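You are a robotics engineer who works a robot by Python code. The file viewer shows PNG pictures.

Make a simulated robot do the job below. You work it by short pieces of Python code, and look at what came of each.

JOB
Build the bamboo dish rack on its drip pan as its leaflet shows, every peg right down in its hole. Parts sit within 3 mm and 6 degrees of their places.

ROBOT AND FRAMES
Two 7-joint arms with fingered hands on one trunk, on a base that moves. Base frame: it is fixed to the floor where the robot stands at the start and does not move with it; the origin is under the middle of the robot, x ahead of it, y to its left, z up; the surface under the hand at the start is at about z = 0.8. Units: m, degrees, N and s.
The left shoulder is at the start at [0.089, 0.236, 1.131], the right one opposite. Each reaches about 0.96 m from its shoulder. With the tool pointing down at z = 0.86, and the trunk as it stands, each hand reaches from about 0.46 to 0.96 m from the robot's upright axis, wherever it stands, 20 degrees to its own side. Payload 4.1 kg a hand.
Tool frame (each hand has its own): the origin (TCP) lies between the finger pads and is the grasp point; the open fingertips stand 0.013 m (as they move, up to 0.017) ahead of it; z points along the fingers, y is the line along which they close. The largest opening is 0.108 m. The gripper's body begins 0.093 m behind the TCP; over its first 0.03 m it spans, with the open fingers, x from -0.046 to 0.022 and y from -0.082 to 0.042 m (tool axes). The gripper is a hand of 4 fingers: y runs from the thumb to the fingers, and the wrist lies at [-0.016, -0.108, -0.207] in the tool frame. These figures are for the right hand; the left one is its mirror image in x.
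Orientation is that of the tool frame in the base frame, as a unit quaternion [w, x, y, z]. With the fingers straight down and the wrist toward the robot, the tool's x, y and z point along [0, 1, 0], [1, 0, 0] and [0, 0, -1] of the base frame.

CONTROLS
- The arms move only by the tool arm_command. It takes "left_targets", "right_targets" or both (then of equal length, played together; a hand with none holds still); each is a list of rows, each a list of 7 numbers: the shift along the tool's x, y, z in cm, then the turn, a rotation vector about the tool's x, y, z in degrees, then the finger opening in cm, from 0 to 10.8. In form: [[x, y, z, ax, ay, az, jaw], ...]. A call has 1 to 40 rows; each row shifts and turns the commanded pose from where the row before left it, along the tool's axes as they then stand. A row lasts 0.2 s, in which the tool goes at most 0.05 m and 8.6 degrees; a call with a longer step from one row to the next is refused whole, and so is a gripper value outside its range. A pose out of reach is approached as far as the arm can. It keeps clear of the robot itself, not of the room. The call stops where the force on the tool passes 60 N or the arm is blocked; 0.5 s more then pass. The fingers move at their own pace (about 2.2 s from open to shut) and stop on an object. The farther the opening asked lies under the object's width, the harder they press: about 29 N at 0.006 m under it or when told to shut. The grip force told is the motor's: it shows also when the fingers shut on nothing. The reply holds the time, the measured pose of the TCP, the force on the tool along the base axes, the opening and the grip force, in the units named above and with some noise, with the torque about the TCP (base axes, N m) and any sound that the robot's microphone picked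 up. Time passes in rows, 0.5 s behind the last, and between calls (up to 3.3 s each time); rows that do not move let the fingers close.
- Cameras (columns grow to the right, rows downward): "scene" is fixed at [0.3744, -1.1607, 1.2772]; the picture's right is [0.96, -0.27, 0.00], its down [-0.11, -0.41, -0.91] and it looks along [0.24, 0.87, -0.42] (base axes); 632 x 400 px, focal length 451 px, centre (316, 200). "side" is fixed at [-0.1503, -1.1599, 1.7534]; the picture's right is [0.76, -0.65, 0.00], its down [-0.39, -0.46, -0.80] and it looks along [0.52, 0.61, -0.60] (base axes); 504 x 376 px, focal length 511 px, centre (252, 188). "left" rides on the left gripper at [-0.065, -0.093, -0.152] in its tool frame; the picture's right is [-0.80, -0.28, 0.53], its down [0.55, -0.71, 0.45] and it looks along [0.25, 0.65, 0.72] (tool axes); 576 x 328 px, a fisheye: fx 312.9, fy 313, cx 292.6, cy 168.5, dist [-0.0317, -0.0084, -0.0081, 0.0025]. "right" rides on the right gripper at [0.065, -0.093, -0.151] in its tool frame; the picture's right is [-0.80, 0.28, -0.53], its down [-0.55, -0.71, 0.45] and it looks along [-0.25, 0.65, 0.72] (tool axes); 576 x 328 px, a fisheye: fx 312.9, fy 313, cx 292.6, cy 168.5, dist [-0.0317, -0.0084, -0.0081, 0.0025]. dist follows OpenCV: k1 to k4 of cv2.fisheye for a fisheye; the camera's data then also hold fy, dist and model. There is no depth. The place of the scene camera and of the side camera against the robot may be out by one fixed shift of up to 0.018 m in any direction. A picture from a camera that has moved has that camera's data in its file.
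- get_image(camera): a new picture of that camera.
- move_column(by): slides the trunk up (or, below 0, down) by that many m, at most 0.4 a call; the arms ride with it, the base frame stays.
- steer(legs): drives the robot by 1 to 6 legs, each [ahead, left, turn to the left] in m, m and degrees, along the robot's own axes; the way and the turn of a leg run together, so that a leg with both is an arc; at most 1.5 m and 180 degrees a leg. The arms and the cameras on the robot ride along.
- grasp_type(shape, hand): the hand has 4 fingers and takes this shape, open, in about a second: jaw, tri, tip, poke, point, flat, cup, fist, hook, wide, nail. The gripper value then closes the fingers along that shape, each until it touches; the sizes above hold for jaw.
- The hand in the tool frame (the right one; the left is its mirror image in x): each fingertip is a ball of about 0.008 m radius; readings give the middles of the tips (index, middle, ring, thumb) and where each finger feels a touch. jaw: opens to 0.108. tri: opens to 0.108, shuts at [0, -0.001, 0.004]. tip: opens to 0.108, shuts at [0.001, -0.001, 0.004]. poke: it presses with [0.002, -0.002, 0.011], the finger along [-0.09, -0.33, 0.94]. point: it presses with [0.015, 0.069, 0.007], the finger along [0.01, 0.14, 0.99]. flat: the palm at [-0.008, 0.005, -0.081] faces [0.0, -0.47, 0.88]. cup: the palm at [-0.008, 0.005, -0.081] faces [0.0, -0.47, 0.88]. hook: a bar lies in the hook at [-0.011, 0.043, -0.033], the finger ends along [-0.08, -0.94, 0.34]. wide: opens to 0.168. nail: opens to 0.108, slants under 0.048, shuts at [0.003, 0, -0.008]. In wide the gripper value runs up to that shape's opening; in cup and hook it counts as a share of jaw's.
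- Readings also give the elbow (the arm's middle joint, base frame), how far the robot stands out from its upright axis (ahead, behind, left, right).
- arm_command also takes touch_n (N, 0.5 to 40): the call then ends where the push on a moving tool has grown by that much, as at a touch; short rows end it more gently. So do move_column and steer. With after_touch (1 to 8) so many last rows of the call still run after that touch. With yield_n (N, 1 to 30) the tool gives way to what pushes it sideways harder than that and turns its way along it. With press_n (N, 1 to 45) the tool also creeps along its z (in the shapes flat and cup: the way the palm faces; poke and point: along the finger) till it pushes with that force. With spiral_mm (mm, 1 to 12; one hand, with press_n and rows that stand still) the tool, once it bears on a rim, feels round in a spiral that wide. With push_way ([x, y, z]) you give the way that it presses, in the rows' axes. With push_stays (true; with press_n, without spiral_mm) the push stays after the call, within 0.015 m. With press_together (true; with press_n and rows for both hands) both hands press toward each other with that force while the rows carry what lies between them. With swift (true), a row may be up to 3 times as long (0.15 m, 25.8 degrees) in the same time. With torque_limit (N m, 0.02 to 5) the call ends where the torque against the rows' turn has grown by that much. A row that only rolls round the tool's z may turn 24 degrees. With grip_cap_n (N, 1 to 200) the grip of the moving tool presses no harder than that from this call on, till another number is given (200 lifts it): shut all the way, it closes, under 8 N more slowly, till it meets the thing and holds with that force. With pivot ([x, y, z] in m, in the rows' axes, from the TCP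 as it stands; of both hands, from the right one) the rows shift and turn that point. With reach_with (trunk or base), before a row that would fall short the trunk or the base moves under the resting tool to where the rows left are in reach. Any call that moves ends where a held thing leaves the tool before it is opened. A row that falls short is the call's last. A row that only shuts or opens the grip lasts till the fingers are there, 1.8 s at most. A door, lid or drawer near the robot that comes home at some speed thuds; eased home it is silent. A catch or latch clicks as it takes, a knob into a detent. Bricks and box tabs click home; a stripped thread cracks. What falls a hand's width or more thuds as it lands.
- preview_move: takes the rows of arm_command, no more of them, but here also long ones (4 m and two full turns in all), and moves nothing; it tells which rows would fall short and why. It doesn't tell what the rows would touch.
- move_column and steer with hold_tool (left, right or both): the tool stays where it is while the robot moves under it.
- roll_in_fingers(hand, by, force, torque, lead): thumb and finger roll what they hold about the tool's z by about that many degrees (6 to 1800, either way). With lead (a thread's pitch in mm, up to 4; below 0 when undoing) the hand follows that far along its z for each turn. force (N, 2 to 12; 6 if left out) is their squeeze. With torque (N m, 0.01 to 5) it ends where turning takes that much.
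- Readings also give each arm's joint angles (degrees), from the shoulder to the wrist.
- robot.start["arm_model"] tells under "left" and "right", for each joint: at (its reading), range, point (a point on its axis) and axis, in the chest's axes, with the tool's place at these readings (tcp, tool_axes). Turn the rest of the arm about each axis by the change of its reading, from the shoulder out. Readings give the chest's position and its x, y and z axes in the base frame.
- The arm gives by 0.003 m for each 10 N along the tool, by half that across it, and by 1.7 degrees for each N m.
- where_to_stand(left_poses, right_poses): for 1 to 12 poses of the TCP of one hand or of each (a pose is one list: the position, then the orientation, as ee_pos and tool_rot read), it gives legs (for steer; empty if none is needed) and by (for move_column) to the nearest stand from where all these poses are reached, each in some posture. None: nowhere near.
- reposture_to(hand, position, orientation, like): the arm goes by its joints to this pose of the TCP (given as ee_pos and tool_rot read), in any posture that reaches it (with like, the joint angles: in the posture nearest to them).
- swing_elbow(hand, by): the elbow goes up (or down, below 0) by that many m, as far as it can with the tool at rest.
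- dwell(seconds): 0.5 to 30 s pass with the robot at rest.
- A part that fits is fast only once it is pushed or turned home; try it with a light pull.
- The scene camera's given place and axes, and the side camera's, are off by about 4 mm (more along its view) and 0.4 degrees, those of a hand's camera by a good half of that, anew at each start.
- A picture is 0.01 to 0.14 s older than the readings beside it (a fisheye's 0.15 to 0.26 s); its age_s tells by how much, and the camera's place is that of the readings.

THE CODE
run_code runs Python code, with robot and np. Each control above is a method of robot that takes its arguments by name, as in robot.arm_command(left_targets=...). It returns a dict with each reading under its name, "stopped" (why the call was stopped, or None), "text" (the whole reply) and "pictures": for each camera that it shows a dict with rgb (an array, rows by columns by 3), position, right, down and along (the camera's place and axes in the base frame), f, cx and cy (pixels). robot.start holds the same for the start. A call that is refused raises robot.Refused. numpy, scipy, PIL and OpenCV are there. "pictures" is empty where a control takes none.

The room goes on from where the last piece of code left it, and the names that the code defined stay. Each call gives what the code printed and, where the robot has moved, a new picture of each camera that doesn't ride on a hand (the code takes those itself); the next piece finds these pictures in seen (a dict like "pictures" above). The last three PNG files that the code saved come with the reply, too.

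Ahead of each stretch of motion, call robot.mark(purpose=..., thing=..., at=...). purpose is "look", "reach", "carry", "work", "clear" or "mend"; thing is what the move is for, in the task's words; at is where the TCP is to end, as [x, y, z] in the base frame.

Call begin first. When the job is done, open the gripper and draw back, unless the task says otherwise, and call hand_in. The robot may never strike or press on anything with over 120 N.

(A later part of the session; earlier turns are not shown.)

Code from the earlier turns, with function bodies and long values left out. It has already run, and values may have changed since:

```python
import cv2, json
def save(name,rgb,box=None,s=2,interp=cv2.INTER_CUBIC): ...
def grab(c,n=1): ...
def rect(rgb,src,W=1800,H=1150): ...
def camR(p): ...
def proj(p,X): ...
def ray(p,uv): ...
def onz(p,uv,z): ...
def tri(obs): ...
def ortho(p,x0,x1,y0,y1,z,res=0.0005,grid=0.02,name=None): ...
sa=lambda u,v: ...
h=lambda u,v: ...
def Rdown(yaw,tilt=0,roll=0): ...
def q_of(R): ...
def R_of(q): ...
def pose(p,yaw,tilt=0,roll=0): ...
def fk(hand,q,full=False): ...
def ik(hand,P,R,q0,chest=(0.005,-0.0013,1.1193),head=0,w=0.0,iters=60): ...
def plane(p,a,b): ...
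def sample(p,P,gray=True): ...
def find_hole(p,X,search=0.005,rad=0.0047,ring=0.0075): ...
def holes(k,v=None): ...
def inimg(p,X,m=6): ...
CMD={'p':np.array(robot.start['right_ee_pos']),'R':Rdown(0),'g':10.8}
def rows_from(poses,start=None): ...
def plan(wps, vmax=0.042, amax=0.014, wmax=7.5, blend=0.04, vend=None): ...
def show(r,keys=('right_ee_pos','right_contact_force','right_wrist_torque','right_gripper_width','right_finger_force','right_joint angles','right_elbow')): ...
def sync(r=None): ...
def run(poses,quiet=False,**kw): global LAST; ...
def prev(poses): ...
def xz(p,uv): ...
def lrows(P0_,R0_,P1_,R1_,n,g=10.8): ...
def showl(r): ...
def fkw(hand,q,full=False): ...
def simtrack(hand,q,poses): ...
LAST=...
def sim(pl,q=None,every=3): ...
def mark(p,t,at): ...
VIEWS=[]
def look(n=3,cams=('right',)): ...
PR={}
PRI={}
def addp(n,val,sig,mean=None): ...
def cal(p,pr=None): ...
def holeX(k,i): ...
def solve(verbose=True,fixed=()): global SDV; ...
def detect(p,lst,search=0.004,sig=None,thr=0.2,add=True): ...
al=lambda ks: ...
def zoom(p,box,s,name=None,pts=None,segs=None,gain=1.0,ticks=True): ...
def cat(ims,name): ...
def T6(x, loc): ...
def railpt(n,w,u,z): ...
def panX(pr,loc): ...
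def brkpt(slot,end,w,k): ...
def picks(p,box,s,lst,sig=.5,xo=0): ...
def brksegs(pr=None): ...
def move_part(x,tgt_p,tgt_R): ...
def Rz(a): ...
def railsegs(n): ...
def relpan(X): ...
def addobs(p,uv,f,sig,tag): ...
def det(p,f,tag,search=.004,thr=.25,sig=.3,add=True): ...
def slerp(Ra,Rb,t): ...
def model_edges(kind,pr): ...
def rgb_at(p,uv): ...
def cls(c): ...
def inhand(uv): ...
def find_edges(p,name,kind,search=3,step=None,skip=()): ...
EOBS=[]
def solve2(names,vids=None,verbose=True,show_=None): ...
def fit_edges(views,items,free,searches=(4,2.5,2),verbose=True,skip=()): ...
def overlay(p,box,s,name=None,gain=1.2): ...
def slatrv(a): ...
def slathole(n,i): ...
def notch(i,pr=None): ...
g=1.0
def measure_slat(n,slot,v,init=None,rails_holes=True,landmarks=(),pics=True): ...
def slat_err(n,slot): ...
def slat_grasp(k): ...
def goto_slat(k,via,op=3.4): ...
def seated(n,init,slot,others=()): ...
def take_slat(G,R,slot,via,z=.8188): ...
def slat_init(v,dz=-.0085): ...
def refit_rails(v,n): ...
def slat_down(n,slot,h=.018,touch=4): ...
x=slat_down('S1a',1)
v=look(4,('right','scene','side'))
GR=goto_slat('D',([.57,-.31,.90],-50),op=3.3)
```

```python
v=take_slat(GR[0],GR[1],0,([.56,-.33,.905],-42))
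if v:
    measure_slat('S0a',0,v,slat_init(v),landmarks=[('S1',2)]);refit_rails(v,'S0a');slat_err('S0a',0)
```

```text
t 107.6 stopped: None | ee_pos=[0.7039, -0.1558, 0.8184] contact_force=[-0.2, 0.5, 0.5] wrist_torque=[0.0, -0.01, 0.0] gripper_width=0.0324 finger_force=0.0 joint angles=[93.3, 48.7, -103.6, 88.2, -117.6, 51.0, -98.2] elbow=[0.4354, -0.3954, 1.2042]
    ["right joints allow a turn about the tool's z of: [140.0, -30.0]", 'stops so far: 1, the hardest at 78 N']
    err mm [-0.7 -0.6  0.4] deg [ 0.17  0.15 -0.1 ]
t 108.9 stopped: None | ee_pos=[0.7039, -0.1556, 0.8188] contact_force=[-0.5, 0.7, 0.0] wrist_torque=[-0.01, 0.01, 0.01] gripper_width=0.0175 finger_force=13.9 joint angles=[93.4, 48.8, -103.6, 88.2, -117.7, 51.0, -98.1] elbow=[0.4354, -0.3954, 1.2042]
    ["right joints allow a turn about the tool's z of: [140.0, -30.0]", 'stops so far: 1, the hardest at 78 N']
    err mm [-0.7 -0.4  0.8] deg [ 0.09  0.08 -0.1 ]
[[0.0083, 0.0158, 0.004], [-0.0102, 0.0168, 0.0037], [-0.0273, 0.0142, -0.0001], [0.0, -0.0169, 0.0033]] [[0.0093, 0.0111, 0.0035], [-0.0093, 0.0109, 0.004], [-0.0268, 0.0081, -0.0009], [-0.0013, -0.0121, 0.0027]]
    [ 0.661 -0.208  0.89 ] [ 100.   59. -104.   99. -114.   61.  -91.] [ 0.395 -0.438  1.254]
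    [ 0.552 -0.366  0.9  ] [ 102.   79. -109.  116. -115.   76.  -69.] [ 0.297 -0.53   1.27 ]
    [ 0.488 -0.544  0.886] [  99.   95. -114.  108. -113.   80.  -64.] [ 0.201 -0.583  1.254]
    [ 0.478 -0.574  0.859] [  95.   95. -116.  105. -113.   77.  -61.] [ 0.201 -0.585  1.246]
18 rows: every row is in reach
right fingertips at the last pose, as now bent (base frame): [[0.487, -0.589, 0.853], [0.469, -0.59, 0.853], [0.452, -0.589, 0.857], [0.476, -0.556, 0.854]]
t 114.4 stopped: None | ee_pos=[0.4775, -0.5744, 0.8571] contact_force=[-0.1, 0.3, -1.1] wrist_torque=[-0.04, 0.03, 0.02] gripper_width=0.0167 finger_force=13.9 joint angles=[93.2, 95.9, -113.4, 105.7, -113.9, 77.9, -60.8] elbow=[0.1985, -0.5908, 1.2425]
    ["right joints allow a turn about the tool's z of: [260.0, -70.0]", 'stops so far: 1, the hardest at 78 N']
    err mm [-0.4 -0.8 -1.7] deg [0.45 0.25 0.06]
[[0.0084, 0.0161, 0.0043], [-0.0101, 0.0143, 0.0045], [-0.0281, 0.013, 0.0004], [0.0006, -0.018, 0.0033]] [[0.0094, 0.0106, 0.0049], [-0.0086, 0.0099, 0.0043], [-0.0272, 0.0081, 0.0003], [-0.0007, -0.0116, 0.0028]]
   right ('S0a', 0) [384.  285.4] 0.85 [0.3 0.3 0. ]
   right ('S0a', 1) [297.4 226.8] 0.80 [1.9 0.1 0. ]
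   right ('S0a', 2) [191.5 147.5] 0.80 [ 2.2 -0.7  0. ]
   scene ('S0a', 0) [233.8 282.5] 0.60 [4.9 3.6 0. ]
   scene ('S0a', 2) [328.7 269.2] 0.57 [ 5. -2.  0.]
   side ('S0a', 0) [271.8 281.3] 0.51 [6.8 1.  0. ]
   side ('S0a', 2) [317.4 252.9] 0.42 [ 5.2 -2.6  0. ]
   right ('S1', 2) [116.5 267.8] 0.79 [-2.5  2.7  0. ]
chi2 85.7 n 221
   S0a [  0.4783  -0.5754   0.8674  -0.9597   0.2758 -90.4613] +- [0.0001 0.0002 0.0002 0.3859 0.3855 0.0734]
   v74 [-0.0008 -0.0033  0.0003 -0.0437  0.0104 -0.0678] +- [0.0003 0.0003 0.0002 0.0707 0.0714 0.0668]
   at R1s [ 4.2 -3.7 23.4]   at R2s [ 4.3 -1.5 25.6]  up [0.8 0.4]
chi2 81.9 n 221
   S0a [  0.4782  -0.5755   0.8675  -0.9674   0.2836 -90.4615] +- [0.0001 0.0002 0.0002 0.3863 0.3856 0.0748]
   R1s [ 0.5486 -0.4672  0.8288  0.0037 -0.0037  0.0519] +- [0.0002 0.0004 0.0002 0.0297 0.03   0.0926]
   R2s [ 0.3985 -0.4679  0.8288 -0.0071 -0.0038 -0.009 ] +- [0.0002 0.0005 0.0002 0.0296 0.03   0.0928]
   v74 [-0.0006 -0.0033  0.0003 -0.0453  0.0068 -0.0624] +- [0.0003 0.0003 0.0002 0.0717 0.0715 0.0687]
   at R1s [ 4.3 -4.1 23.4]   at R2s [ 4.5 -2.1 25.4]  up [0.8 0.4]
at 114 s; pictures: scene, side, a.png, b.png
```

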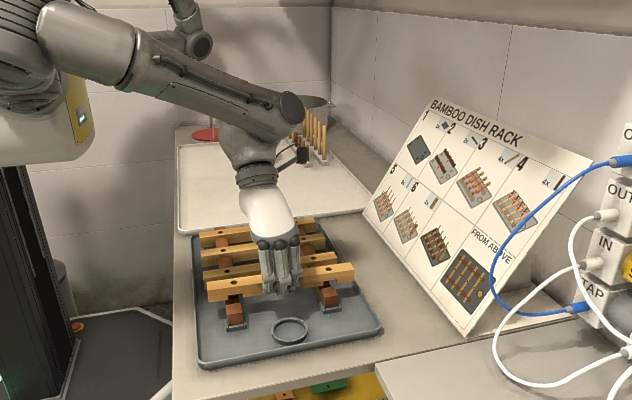

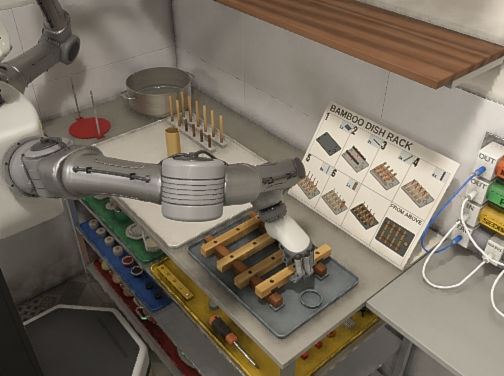

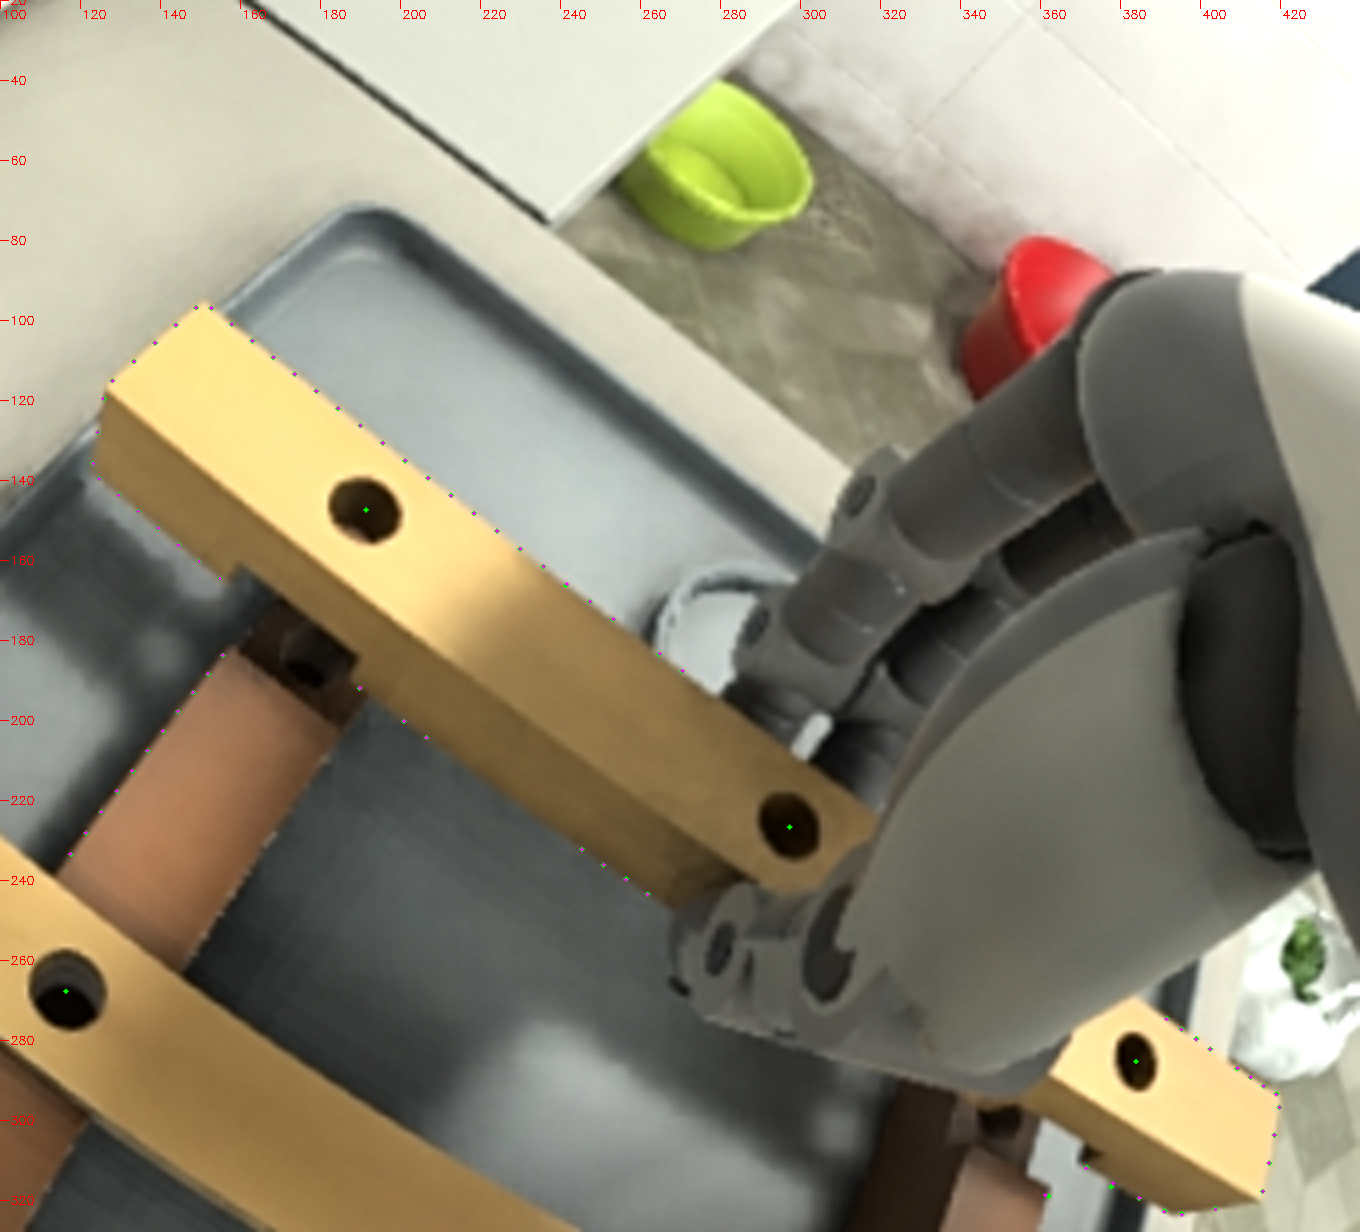

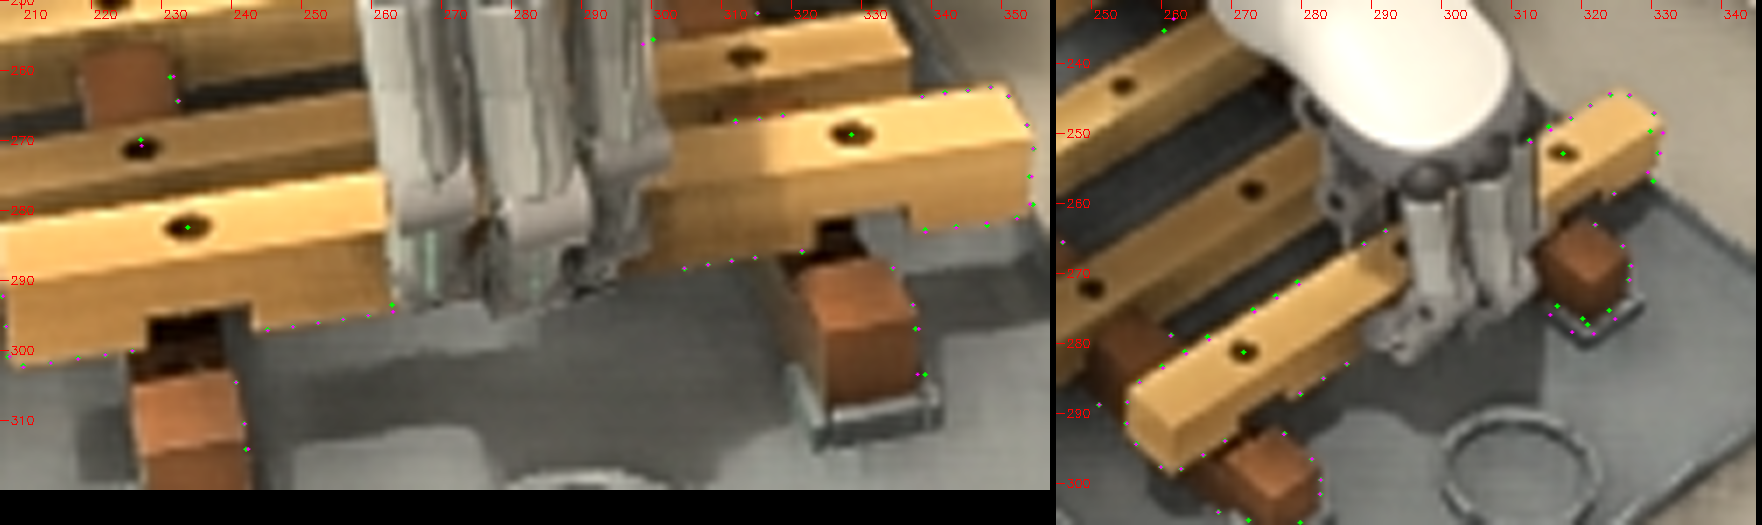

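```python
x=slat_down('S0a',0,h=.019)
v=look(4,('right','scene','side'));measure_slat('S0b',0,v,x,landmarks=[('S1',2)])
```

```text
t 117.7 stopped: stopped in row 14 (right hand): the force on the tool changed by as much as was asked; the commanded pose now lies on the row's line, as far along as the tool got | ee_pos=[0.4739, -0.5704, 0.833] contact_force=[-0.2, -1.0, 1.6] wrist_torque=[-0.01, -0.02, -0.03] gripper_width=0.0169 finger_force=14.5 joint angles=[93.6, 94.5, -117.5, 106.4, -115.4, 74.3, -57.3] elbow=[0.2007, -0.5873, 1.2417]
    ["right joints allow a turn about the tool's z of: [260.0, -70.0]", 'stops so far: 1, the hardest at 78 N', "stopped in row 14 (right hand): the force on the tool changed by as much as was asked; the commanded pose now lies on the row's line, as far along as the tool got"]
    err mm [0.5 0.2 4.6] deg [ 0.28  0.02 -0.21]
left to seat mm 0.3
   right ('S0b', 0) [384.5 284.8] 0.83 [-0.2  1.6  0. ]
   right ('S0b', 1) [298.  226.5] 0.69 [-0.5  1.7  0. ]
   right ('S0b', 2) [191.5 147.4] 0.80 [-0.5  1.4  0. ]
   scene ('S0b', 0) [232.5 295.9] 0.62 [ 0.7 -0.5  0. ]
   scene ('S0b', 2) [325.6 280.1] 0.57 [ 0.8 -0.   0. ]
   side ('S0b', 0) [269.8 288.9] 0.48 [ 1.4 -0.1  0. ]
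   side ('S0b', 2) [314.5 259.5] 0.48 [ 0.6 -0.4  0. ]
   right ('S1', 2) [114.7 247.4] 0.77 [-1.4  1.4  0. ]
chi2 107.5 n 241
   S0b [  0.4743  -0.5722   0.8431   0.1239  -0.0192 -89.7616] +- [0.0001 0.0002 0.0001 0.3966 0.3974 0.0701]
   v77 [-0.0007 -0.0015  0.0007  0.0654 -0.0235 -0.0204] +- [0.0003 0.0002 0.0002 0.0634 0.0715 0.0623]
   at R1s [0.6 0.3 0.1]   at R2s [ 0.9  0.4 -0.2]  up [-0.1 -0.1]
at 118 s; pictures: scene, side, a.png, b.png
```

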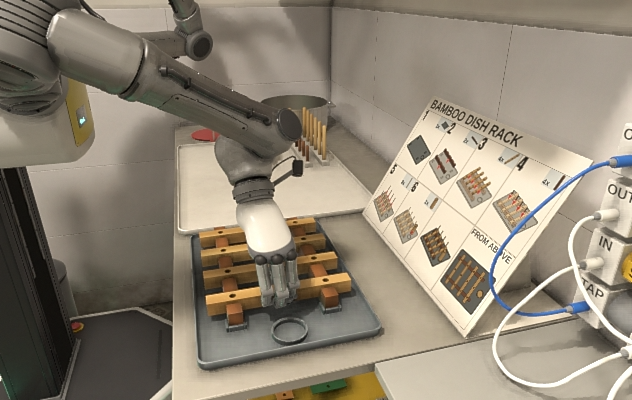

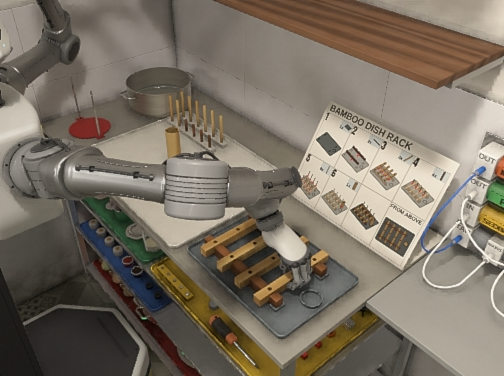

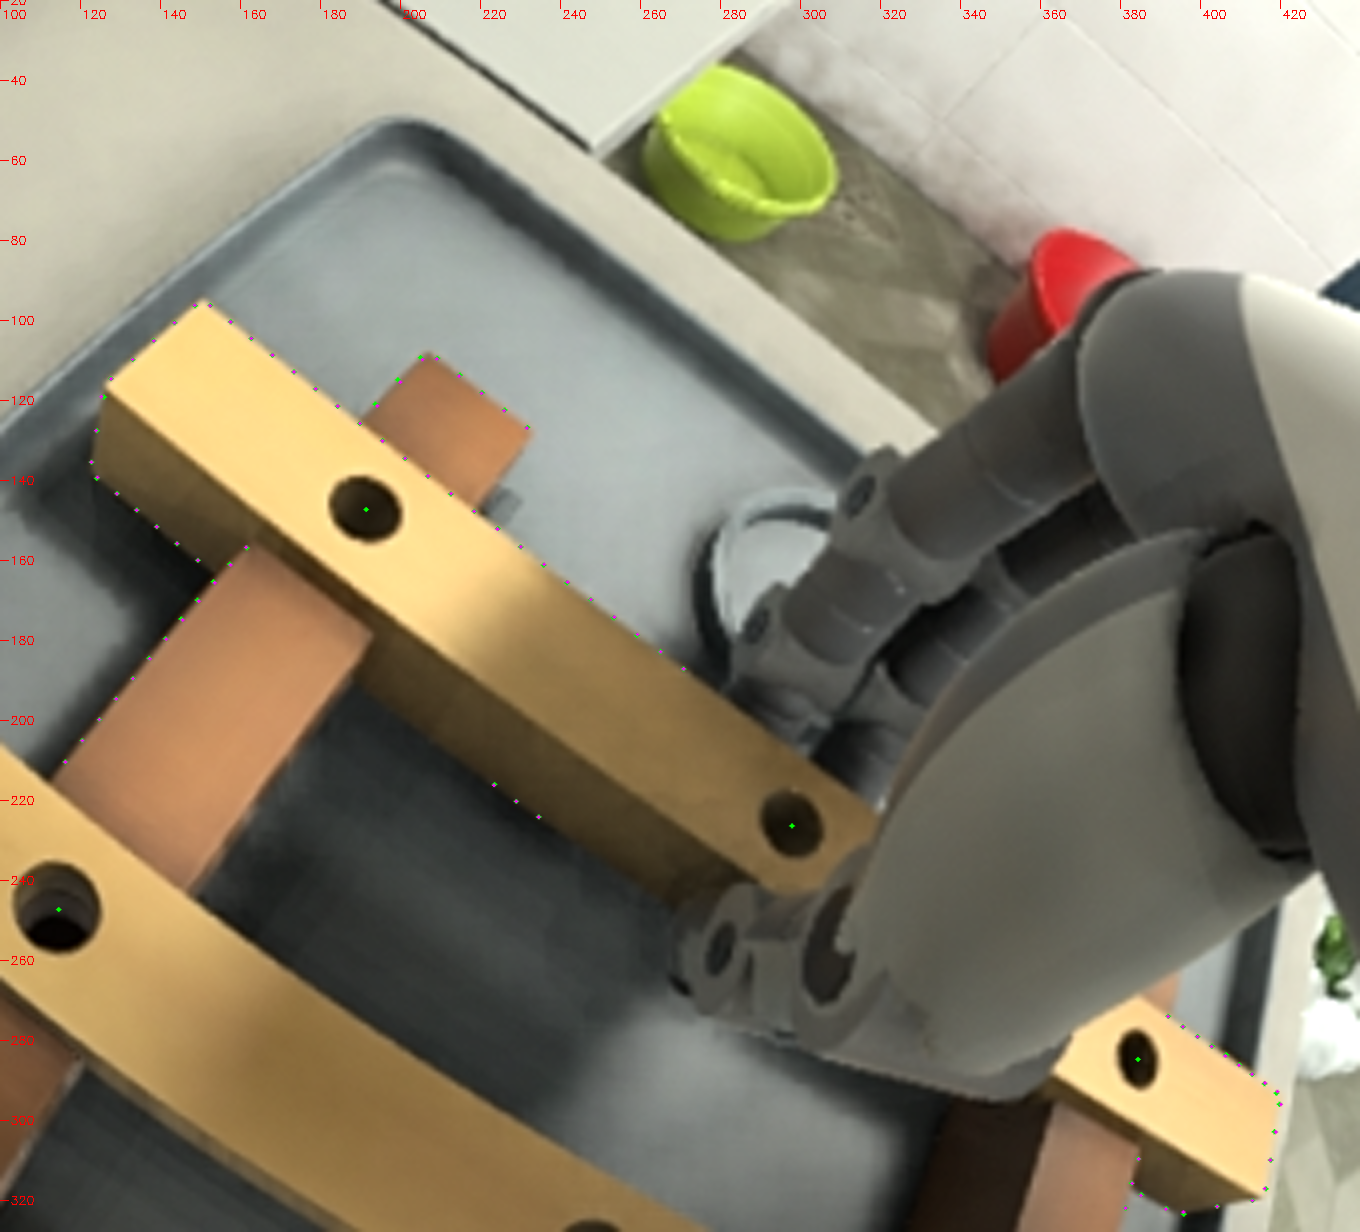

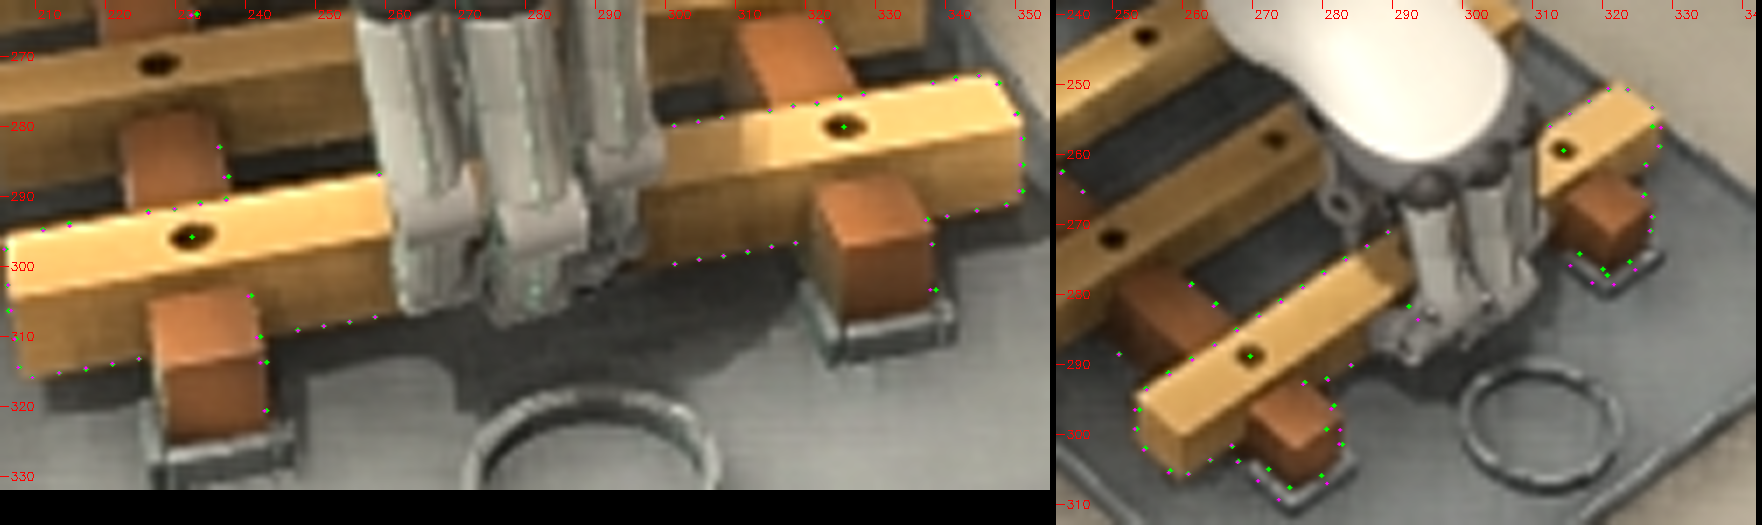

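```python
import time
t0=time.time()
for k in('R1s','R2s'): PRI[k]=(np.r_[PR[k][:3],0,0,0],np.array([.004,.004,.004,.15,.15,1]))
for k in('S1','S2','S3'): PRI[k]=(PRI[k][0],np.array([.004,.004,.004,.15,.15,1]))
PRI['C6']=(PRI['C6'][0],np.array([.004,.004,.004,.15,.15,1]))
names=[n for n in PR if n[0]!='v' and n!='slatdim']
solve2(names,None,show_=['cam_right','cam_scene','cam_side','cam_left','pan','R1s','R2s','S0b','S1','S2','S3','zs','zr','raildim'])
print(time.time()-t0)
for p in VIEWS:
    if 'v%d'%p['id'] in PR: d=PR['v%d'%p['id']];print(p['id'],np.round(camR(p).T@d[:3]*1000,1),np.round(camR(p).T@d[3:],2))
# hand outline in the tool's y-z plane from the scene camera (view 12: rail held) and (view 5: open 3.8)
def toolview(p,xp,name=None,res=.0003,meas=None):
    t,R=p['meas'] if meas is None else meas;ys=np.arange(-.13,.09,res);zs=np.arange(-.17,.04,res);Y,Z=np.meshgrid(ys,zs)
    im=sample(cal(p),np.stack([xp+0*Y,Y,Z],-1)@R.T+t,False).clip(0,255).astype(np.uint8)
    for y in np.arange(-.12,.081,.02):
        for z in np.arange(-.16,.03,.02): cv2.circle(im,(int((y+.13)/res),int((z+.17)/res)),2,(255,0,0) if abs(y)>1e-6 and abs(z)>1e-6 else (0,255,0),-1)
    return im
cat([toolview(VIEWS[12],-.02),toolview(VIEWS[29],-.02)],'a.png')
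```

```text
chi2 1116.2 n 3857
   cam_right [-0.0012 -0.0001  0.0002  0.0673  0.0879 -0.0136] +- [0.0006 0.0006 0.0007 0.0584 0.0711 0.0626]
   cam_left [-0.0008 -0.0006 -0.0003 -0.1283 -0.0106 -0.0738] +- [0.0013 0.0013 0.0013 0.1938 0.1908 0.1451]
   cam_scene [-0.0056  0.0038  0.0091 -0.1237 -0.1704 -0.1555] +- [0.0011 0.0011 0.0006 0.0481 0.0721 0.0548]
   cam_side [-0.0054  0.0056 -0.0035 -0.0573 -0.1131  0.2705] +- [0.0019 0.0019 0.001  0.0721 0.0799 0.0663]
   zs [0.8279] +- [0.001]
   zr [0.8266] +- [0.001]
   raildim [ 0.1397  0.0109  0.0078 -0.0207  0.0116] +- [0.0001 0.     0.0001 0.0002 0.0001]
   pan [ 0.4738 -0.4667 -0.0722  0.815 ] +- [0.0004 0.0004 0.0869 0.001 ]
   R1s [ 0.5486 -0.466   0.8288  0.0007 -0.0675 -0.0127] +- [0.0004 0.0004 0.0009 0.0529 0.1329 0.0769]
   R2s [ 0.3984 -0.4669  0.8287  0.0344  0.0443  0.0674] +- [0.0004 0.0004 0.0009 0.0564 0.1418 0.0806]
   S3 [  0.4739  -0.3613   0.843   -0.0006   0.0162 -89.2452] +- [0.0004 0.0005 0.001  0.1388 0.14   0.2243]
   S2 [  0.4729  -0.4307   0.8428   0.0031   0.0033 -89.6033] +- [0.0004 0.0005 0.001  0.1379 0.139  0.2073]
   S1 [  0.4734  -0.501    0.8429   0.0063  -0.0131 -89.9085] +- [0.0004 0.0005 0.001  0.1379 0.139  0.1932]
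   S0b [  0.4742  -0.5706   0.8429   0.0658  -0.0892 -89.8463] +- [0.0005 0.0004 0.0009 0.3998 0.3992 0.1021]
12.065808296203613
2 [0.2 0.1 0.3] [-0.    0.01  0.01]
3 [-0.8 -0.1  0. ] [-0.02 -0.03 -0.02]
4 [-0.5 -0.7 -0.9] [ 0.02 -0.02 -0.  ]
11 [ 0.6 -0.1  0.6] [ 0.05  0.02 -0.03]
14 [-0.2  0.6  1.1] [-0.04 -0.    0.06]
17 [-0.2  0.6 -0.4] [ 0.01 -0.01 -0.03]
26 [-0.   0.5  0.7] [ 0.01  0.01 -0.02]
32 [-0.1 -1.6 -0.2] [ 0.06  0.01 -0.04]
35 [ 0.2  0.5 -0. ] [-0.09  0.03 -0.05]
41 [-0.1  1.7 -0.6] [-0.01 -0.04  0.  ]
44 [-0.9  0.2 -0.4] [-0.01  0.01  0.  ]
47 [-0.1 -0.3 -0.8] [-0.03 -0.03 -0.07]
53 [-0.2 -1.5  0.2] [ 0.02 -0.04 -0.07]
56 [-0.6 -0.3  0.4] [ 0.   -0.03  0.08]
59 [ 0.6  0.2 -0.5] [ 0.01 -0.    0.06]
65 [ 0.3 -0.3 -0.2] [-0.02  0.05  0.02]
68 [0.7 0.  0. ] [0.01 0.03 0.06]
74 [ 1.3 -0.6  0.8] [0.02 0.06 0.01]
77 [ 0.1  0.2 -0.1] [-0.02  0.    0.06]
at 118 s; pictures: a.png
```

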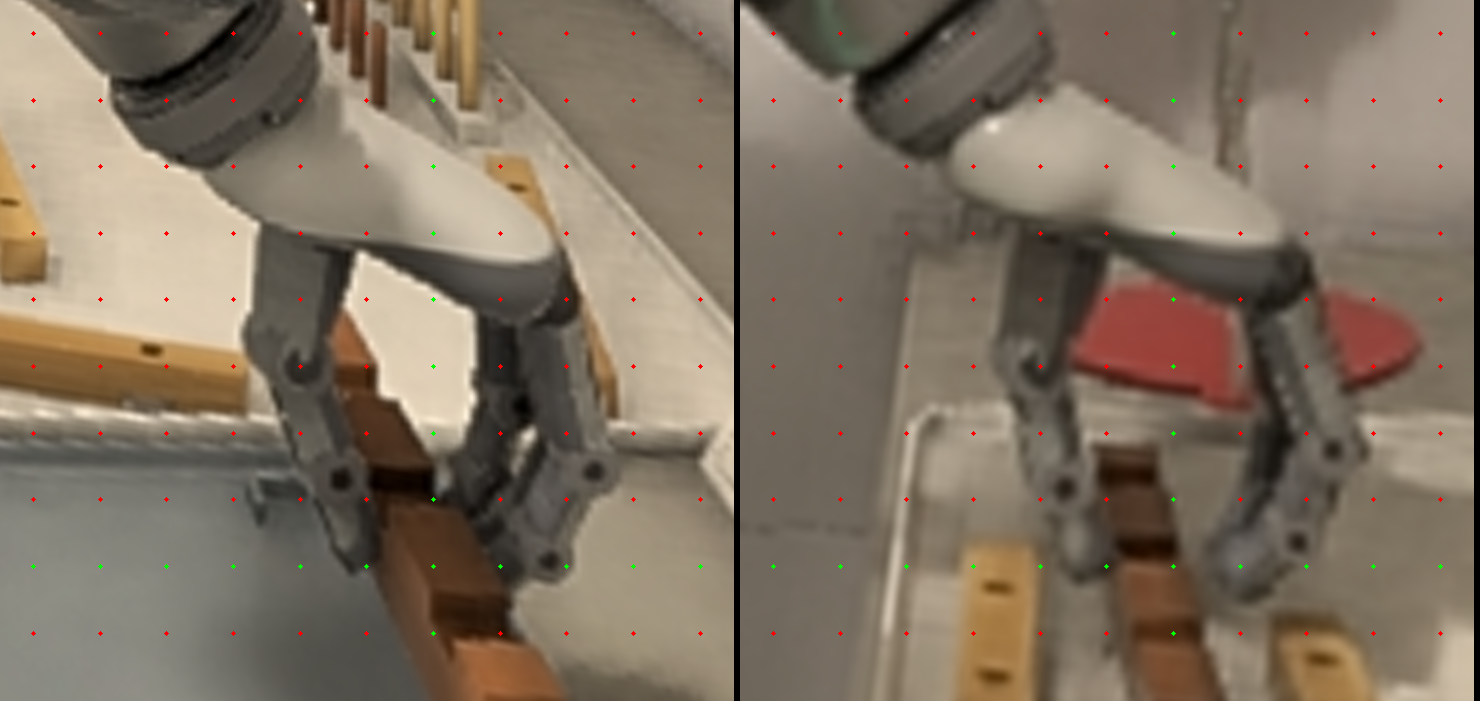

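```python
addp('pegdim',[.004,.063,.116],[.0006,.01,.01])  # radius, short length, long length
PEGS={}
for j in range(6):
    PEGS['b%d'%j]=(.729,.044+.045*j,'L');PEGS['f%d'%j]=(.680,.044+.045*j,'S' if j<4 else 'L')
def pegax(x): a=np.array([np.tan(np.radians(x[3])),np.tan(np.radians(x[4])),1]);return a/np.linalg.norm(a)
def peglen(pr,kind): return pr['pegdim'][1 if kind=='S' else 2]
# peg pose: centre of the TOP end + lean (deg toward x, y)
def pegpt(name,kind,s): return lambda pr: pr[name][:3]-pegax(pr[name])*(s if s is not None else peglen(pr,kind))
def find_peg(p,name,kind,srange,search=3,ends=(),anybg=False):
    q=cal(p);want=2 if kind=='S' else 1;hand=p['cam'] in('right','left');cam=q['position'];Hh,Ww=p['rgb'].shape[:2]
    def pts(pr,S,SG):
        x=pr[name];a=pegax(x);C=x[:3]-np.outer(np.where(np.abs(SG)==2,np.where(SG>0,0,peglen(pr,kind)),S),a);d=C-cam;n=np.cross(a,d);n/=np.linalg.norm(n,axis=1)[:,None]
        f=np.cross(n,a);r=pr['pegdim'][0]
        up=((proj(q,C+1e-3*f)-proj(q,C))*(proj(q,C+1e-3*a)-proj(q,C))).sum(1)
        E=C+f*(np.sign(up)*np.sign(SG))[:,None]*(r-.0008)
        return np.where((np.abs(SG)==2)[:,None],E,C+n*(SG*r)[:,None]),C
    Lp=np.linalg.norm(proj(q,pegpt(name,kind,srange[0])(PR))-proj(q,pegpt(name,kind,srange[1])(PR)))
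    ss=np.linspace(*srange,max(2,int(Lp/(3.5 if hand else 2))));S=np.r_[ss,ss,[0]*len(ends)];SG=np.r_[np.ones(len(ss)),-np.ones(len(ss)),[2*e for e in ends]]
    X,C=pts(PR,S,SG);uv=proj(q,X);a=pegax(PR[name]);tg=proj(q,C+1e-3*a)-proj(q,C);tg/=np.linalg.norm(tg,axis=1)[:,None]
    nn=np.c_[-tg[:,1],tg[:,0]];nn*=np.sign((nn*(uv-proj(q,C))).sum(1)+1e-12)[:,None];e=np.abs(SG)==2;nn[e]=tg[e]*np.sign(SG[e])[:,None]
    ok=(uv[:,0]>6)&(uv[:,0]<Ww-6)&(uv[:,1]>5)&(uv[:,1]<Hh-4)
    s=np.arange(-search-2.5,search+2.51,.25);keep=[];UV=[]
    for j in np.where(ok)[0]:
        c=rgb_at(p,uv[j]+np.outer(s,nn[j]));d=np.linalg.norm(c[8:]-c[:-8],axis=1);d[np.abs(s[4:-4])>search]=0;ci=cls(c);good=np.zeros(len(d),bool)
        for k in range(3,len(d)-4): good[k]=ci[k-2]==want and (anybg or ci[k+10]!=want)
        k=(d*good).argmax()
        if not good[k] or d[k]<20 or d[k]<max(d[k-1],d[k+1]): continue
        a_,b_=c[k-1],c[k+9];u=(c[k-1:k+10]-a_)@(b_-a_)/((b_-a_)@(b_-a_));kk=np.where((u[:-1]<.5)&(u[1:]>=.5))[0]
        if len(kk)!=1: continue
        keep.append(j);UV.append(uv[j]+(s[k-1+kk[0]]+.25*(.5-u[kk[0]])/(u[kk[0]+1]-u[kk[0]]))*nn[j])
    if len(keep)<2: return None
    S,SG=S[keep],SG[keep];cnt=np.array([(SG==x).sum() for x in SG])
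    return dict(vid=p['id'],uv=np.array(UV),n=nn[keep],f=lambda pr:pts(pr,S,SG)[0],sig=np.sqrt(.25**2+cnt*.15**2)*np.where(np.abs(SG)==2,1.5,1),tag=name)
for k,(x,y,kind) in PEGS.items(): addp(k,[x,y,.868 if kind=='S' else .921,0,0],[.004,.004,.004,2,2])
pv=[VIEWS[i] for i in(2,4,9,26,30,71)]
for it,s in enumerate((4,3,2)):
    EOBS[:]=[o for o in EOBS if o['tag'] not in PEGS]
    for p in pv:
        for k,(x,y,kind) in PEGS.items():
            o=find_peg(p,k,kind,(.005,.042 if kind=='S' else .095),s,ends=(1,))
            if o is not None: EOBS.append(o)
    solve2(list(PEGS)+['pegdim'],[p['id'] for p in pv],it==2)
overlay(VIEWS[4],(0,0,280,220),5,'a.png');overlay(VIEWS[9],(0,0,380,180),4,'b.png');
```

```text
chi2 372.8 n 913
   b0 [ 0.7297  0.0452  0.9198 -0.3456 -0.0689] +- [0.0006 0.0002 0.0006 0.3093 0.1235]
   f0 [ 0.6795  0.0453  0.8656  0.4589 -0.047 ] +- [0.0005 0.0002 0.0007 0.954  0.3847]
   b1 [ 0.7286  0.0909  0.9207 -0.8264 -0.1441] +- [0.0006 0.0002 0.0007 0.4467 0.1366]
   f1 [ 0.6793  0.091   0.8658  0.206  -0.0275] +- [0.0005 0.0002 0.0006 1.3517 0.296 ]
   b2 [0.73   0.137  0.9197 0.5409 0.2137] +- [0.0007 0.0003 0.0007 0.7729 0.2645]
   f2 [ 0.6795  0.137   0.8655 -0.7047  0.1255] +- [0.0005 0.0002 0.0006 0.929  0.4162]
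   b3 [ 0.7293  0.1825  0.9201  0.0203 -0.1247] +- [0.0007 0.0004 0.0008 0.7368 0.4552]
   f3 [ 0.6789  0.1825  0.8661 -1.3245 -0.5064] +- [0.0005 0.0004 0.0007 1.0719 0.8173]
   b4 [ 0.7292  0.2272  0.9198  0.1302 -0.7741] +- [0.0014 0.001  0.0038 1.0635 0.7892]
   f4 [ 0.6807  0.2283  0.9269  0.8921 -0.1215] +- [0.0013 0.0014 0.0036 0.9272 0.9707]
   b5 [ 0.7287  0.2727  0.9211 -0.5587 -1.1596] +- [0.0018 0.0019 0.0039 1.1423 1.1371]
   f5 [ 0.6792  0.2738  0.9213 -0.2848 -0.2284] +- [0.0007 0.0011 0.001  0.4752 0.7318]
   pegdim [0.0047 0.063  0.116 ] +- [0.   0.01 0.01]
   v2 [ 0.     -0.0002 -0.     -0.0242  0.0084 -0.0065] +- [0.0004 0.0004 0.0004 0.0659 0.065  0.0505]
   v4 [ 0.0001  0.0011  0.001   0.0469  0.0168 -0.0128] +- [0.0003 0.0004 0.0004 0.0697 0.0672 0.0575]
   v71 [-0.0014  0.0006 -0.001  -0.0105  0.0336  0.0271] +- [0.0009 0.0011 0.0009 0.0893 0.0874 0.0888]
   v9 [0.     0.0015 0.0004 0.0132 0.0156 0.0041] +- [0.0004 0.0003 0.0004 0.0836 0.0799 0.0722]
   v26 [ 0.0002 -0.0004 -0.0014 -0.1374  0.0478  0.0748] +- [0.0004 0.0004 0.0003 0.0589 0.064  0.0462]
   v30 [ 0.0008  0.0012  0.0006  0.0605 -0.0381  0.0137] +- [0.0007 0.0007 0.0009 0.0801 0.0806 0.0789]
at 118 s; pictures: a.png, b.png
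```

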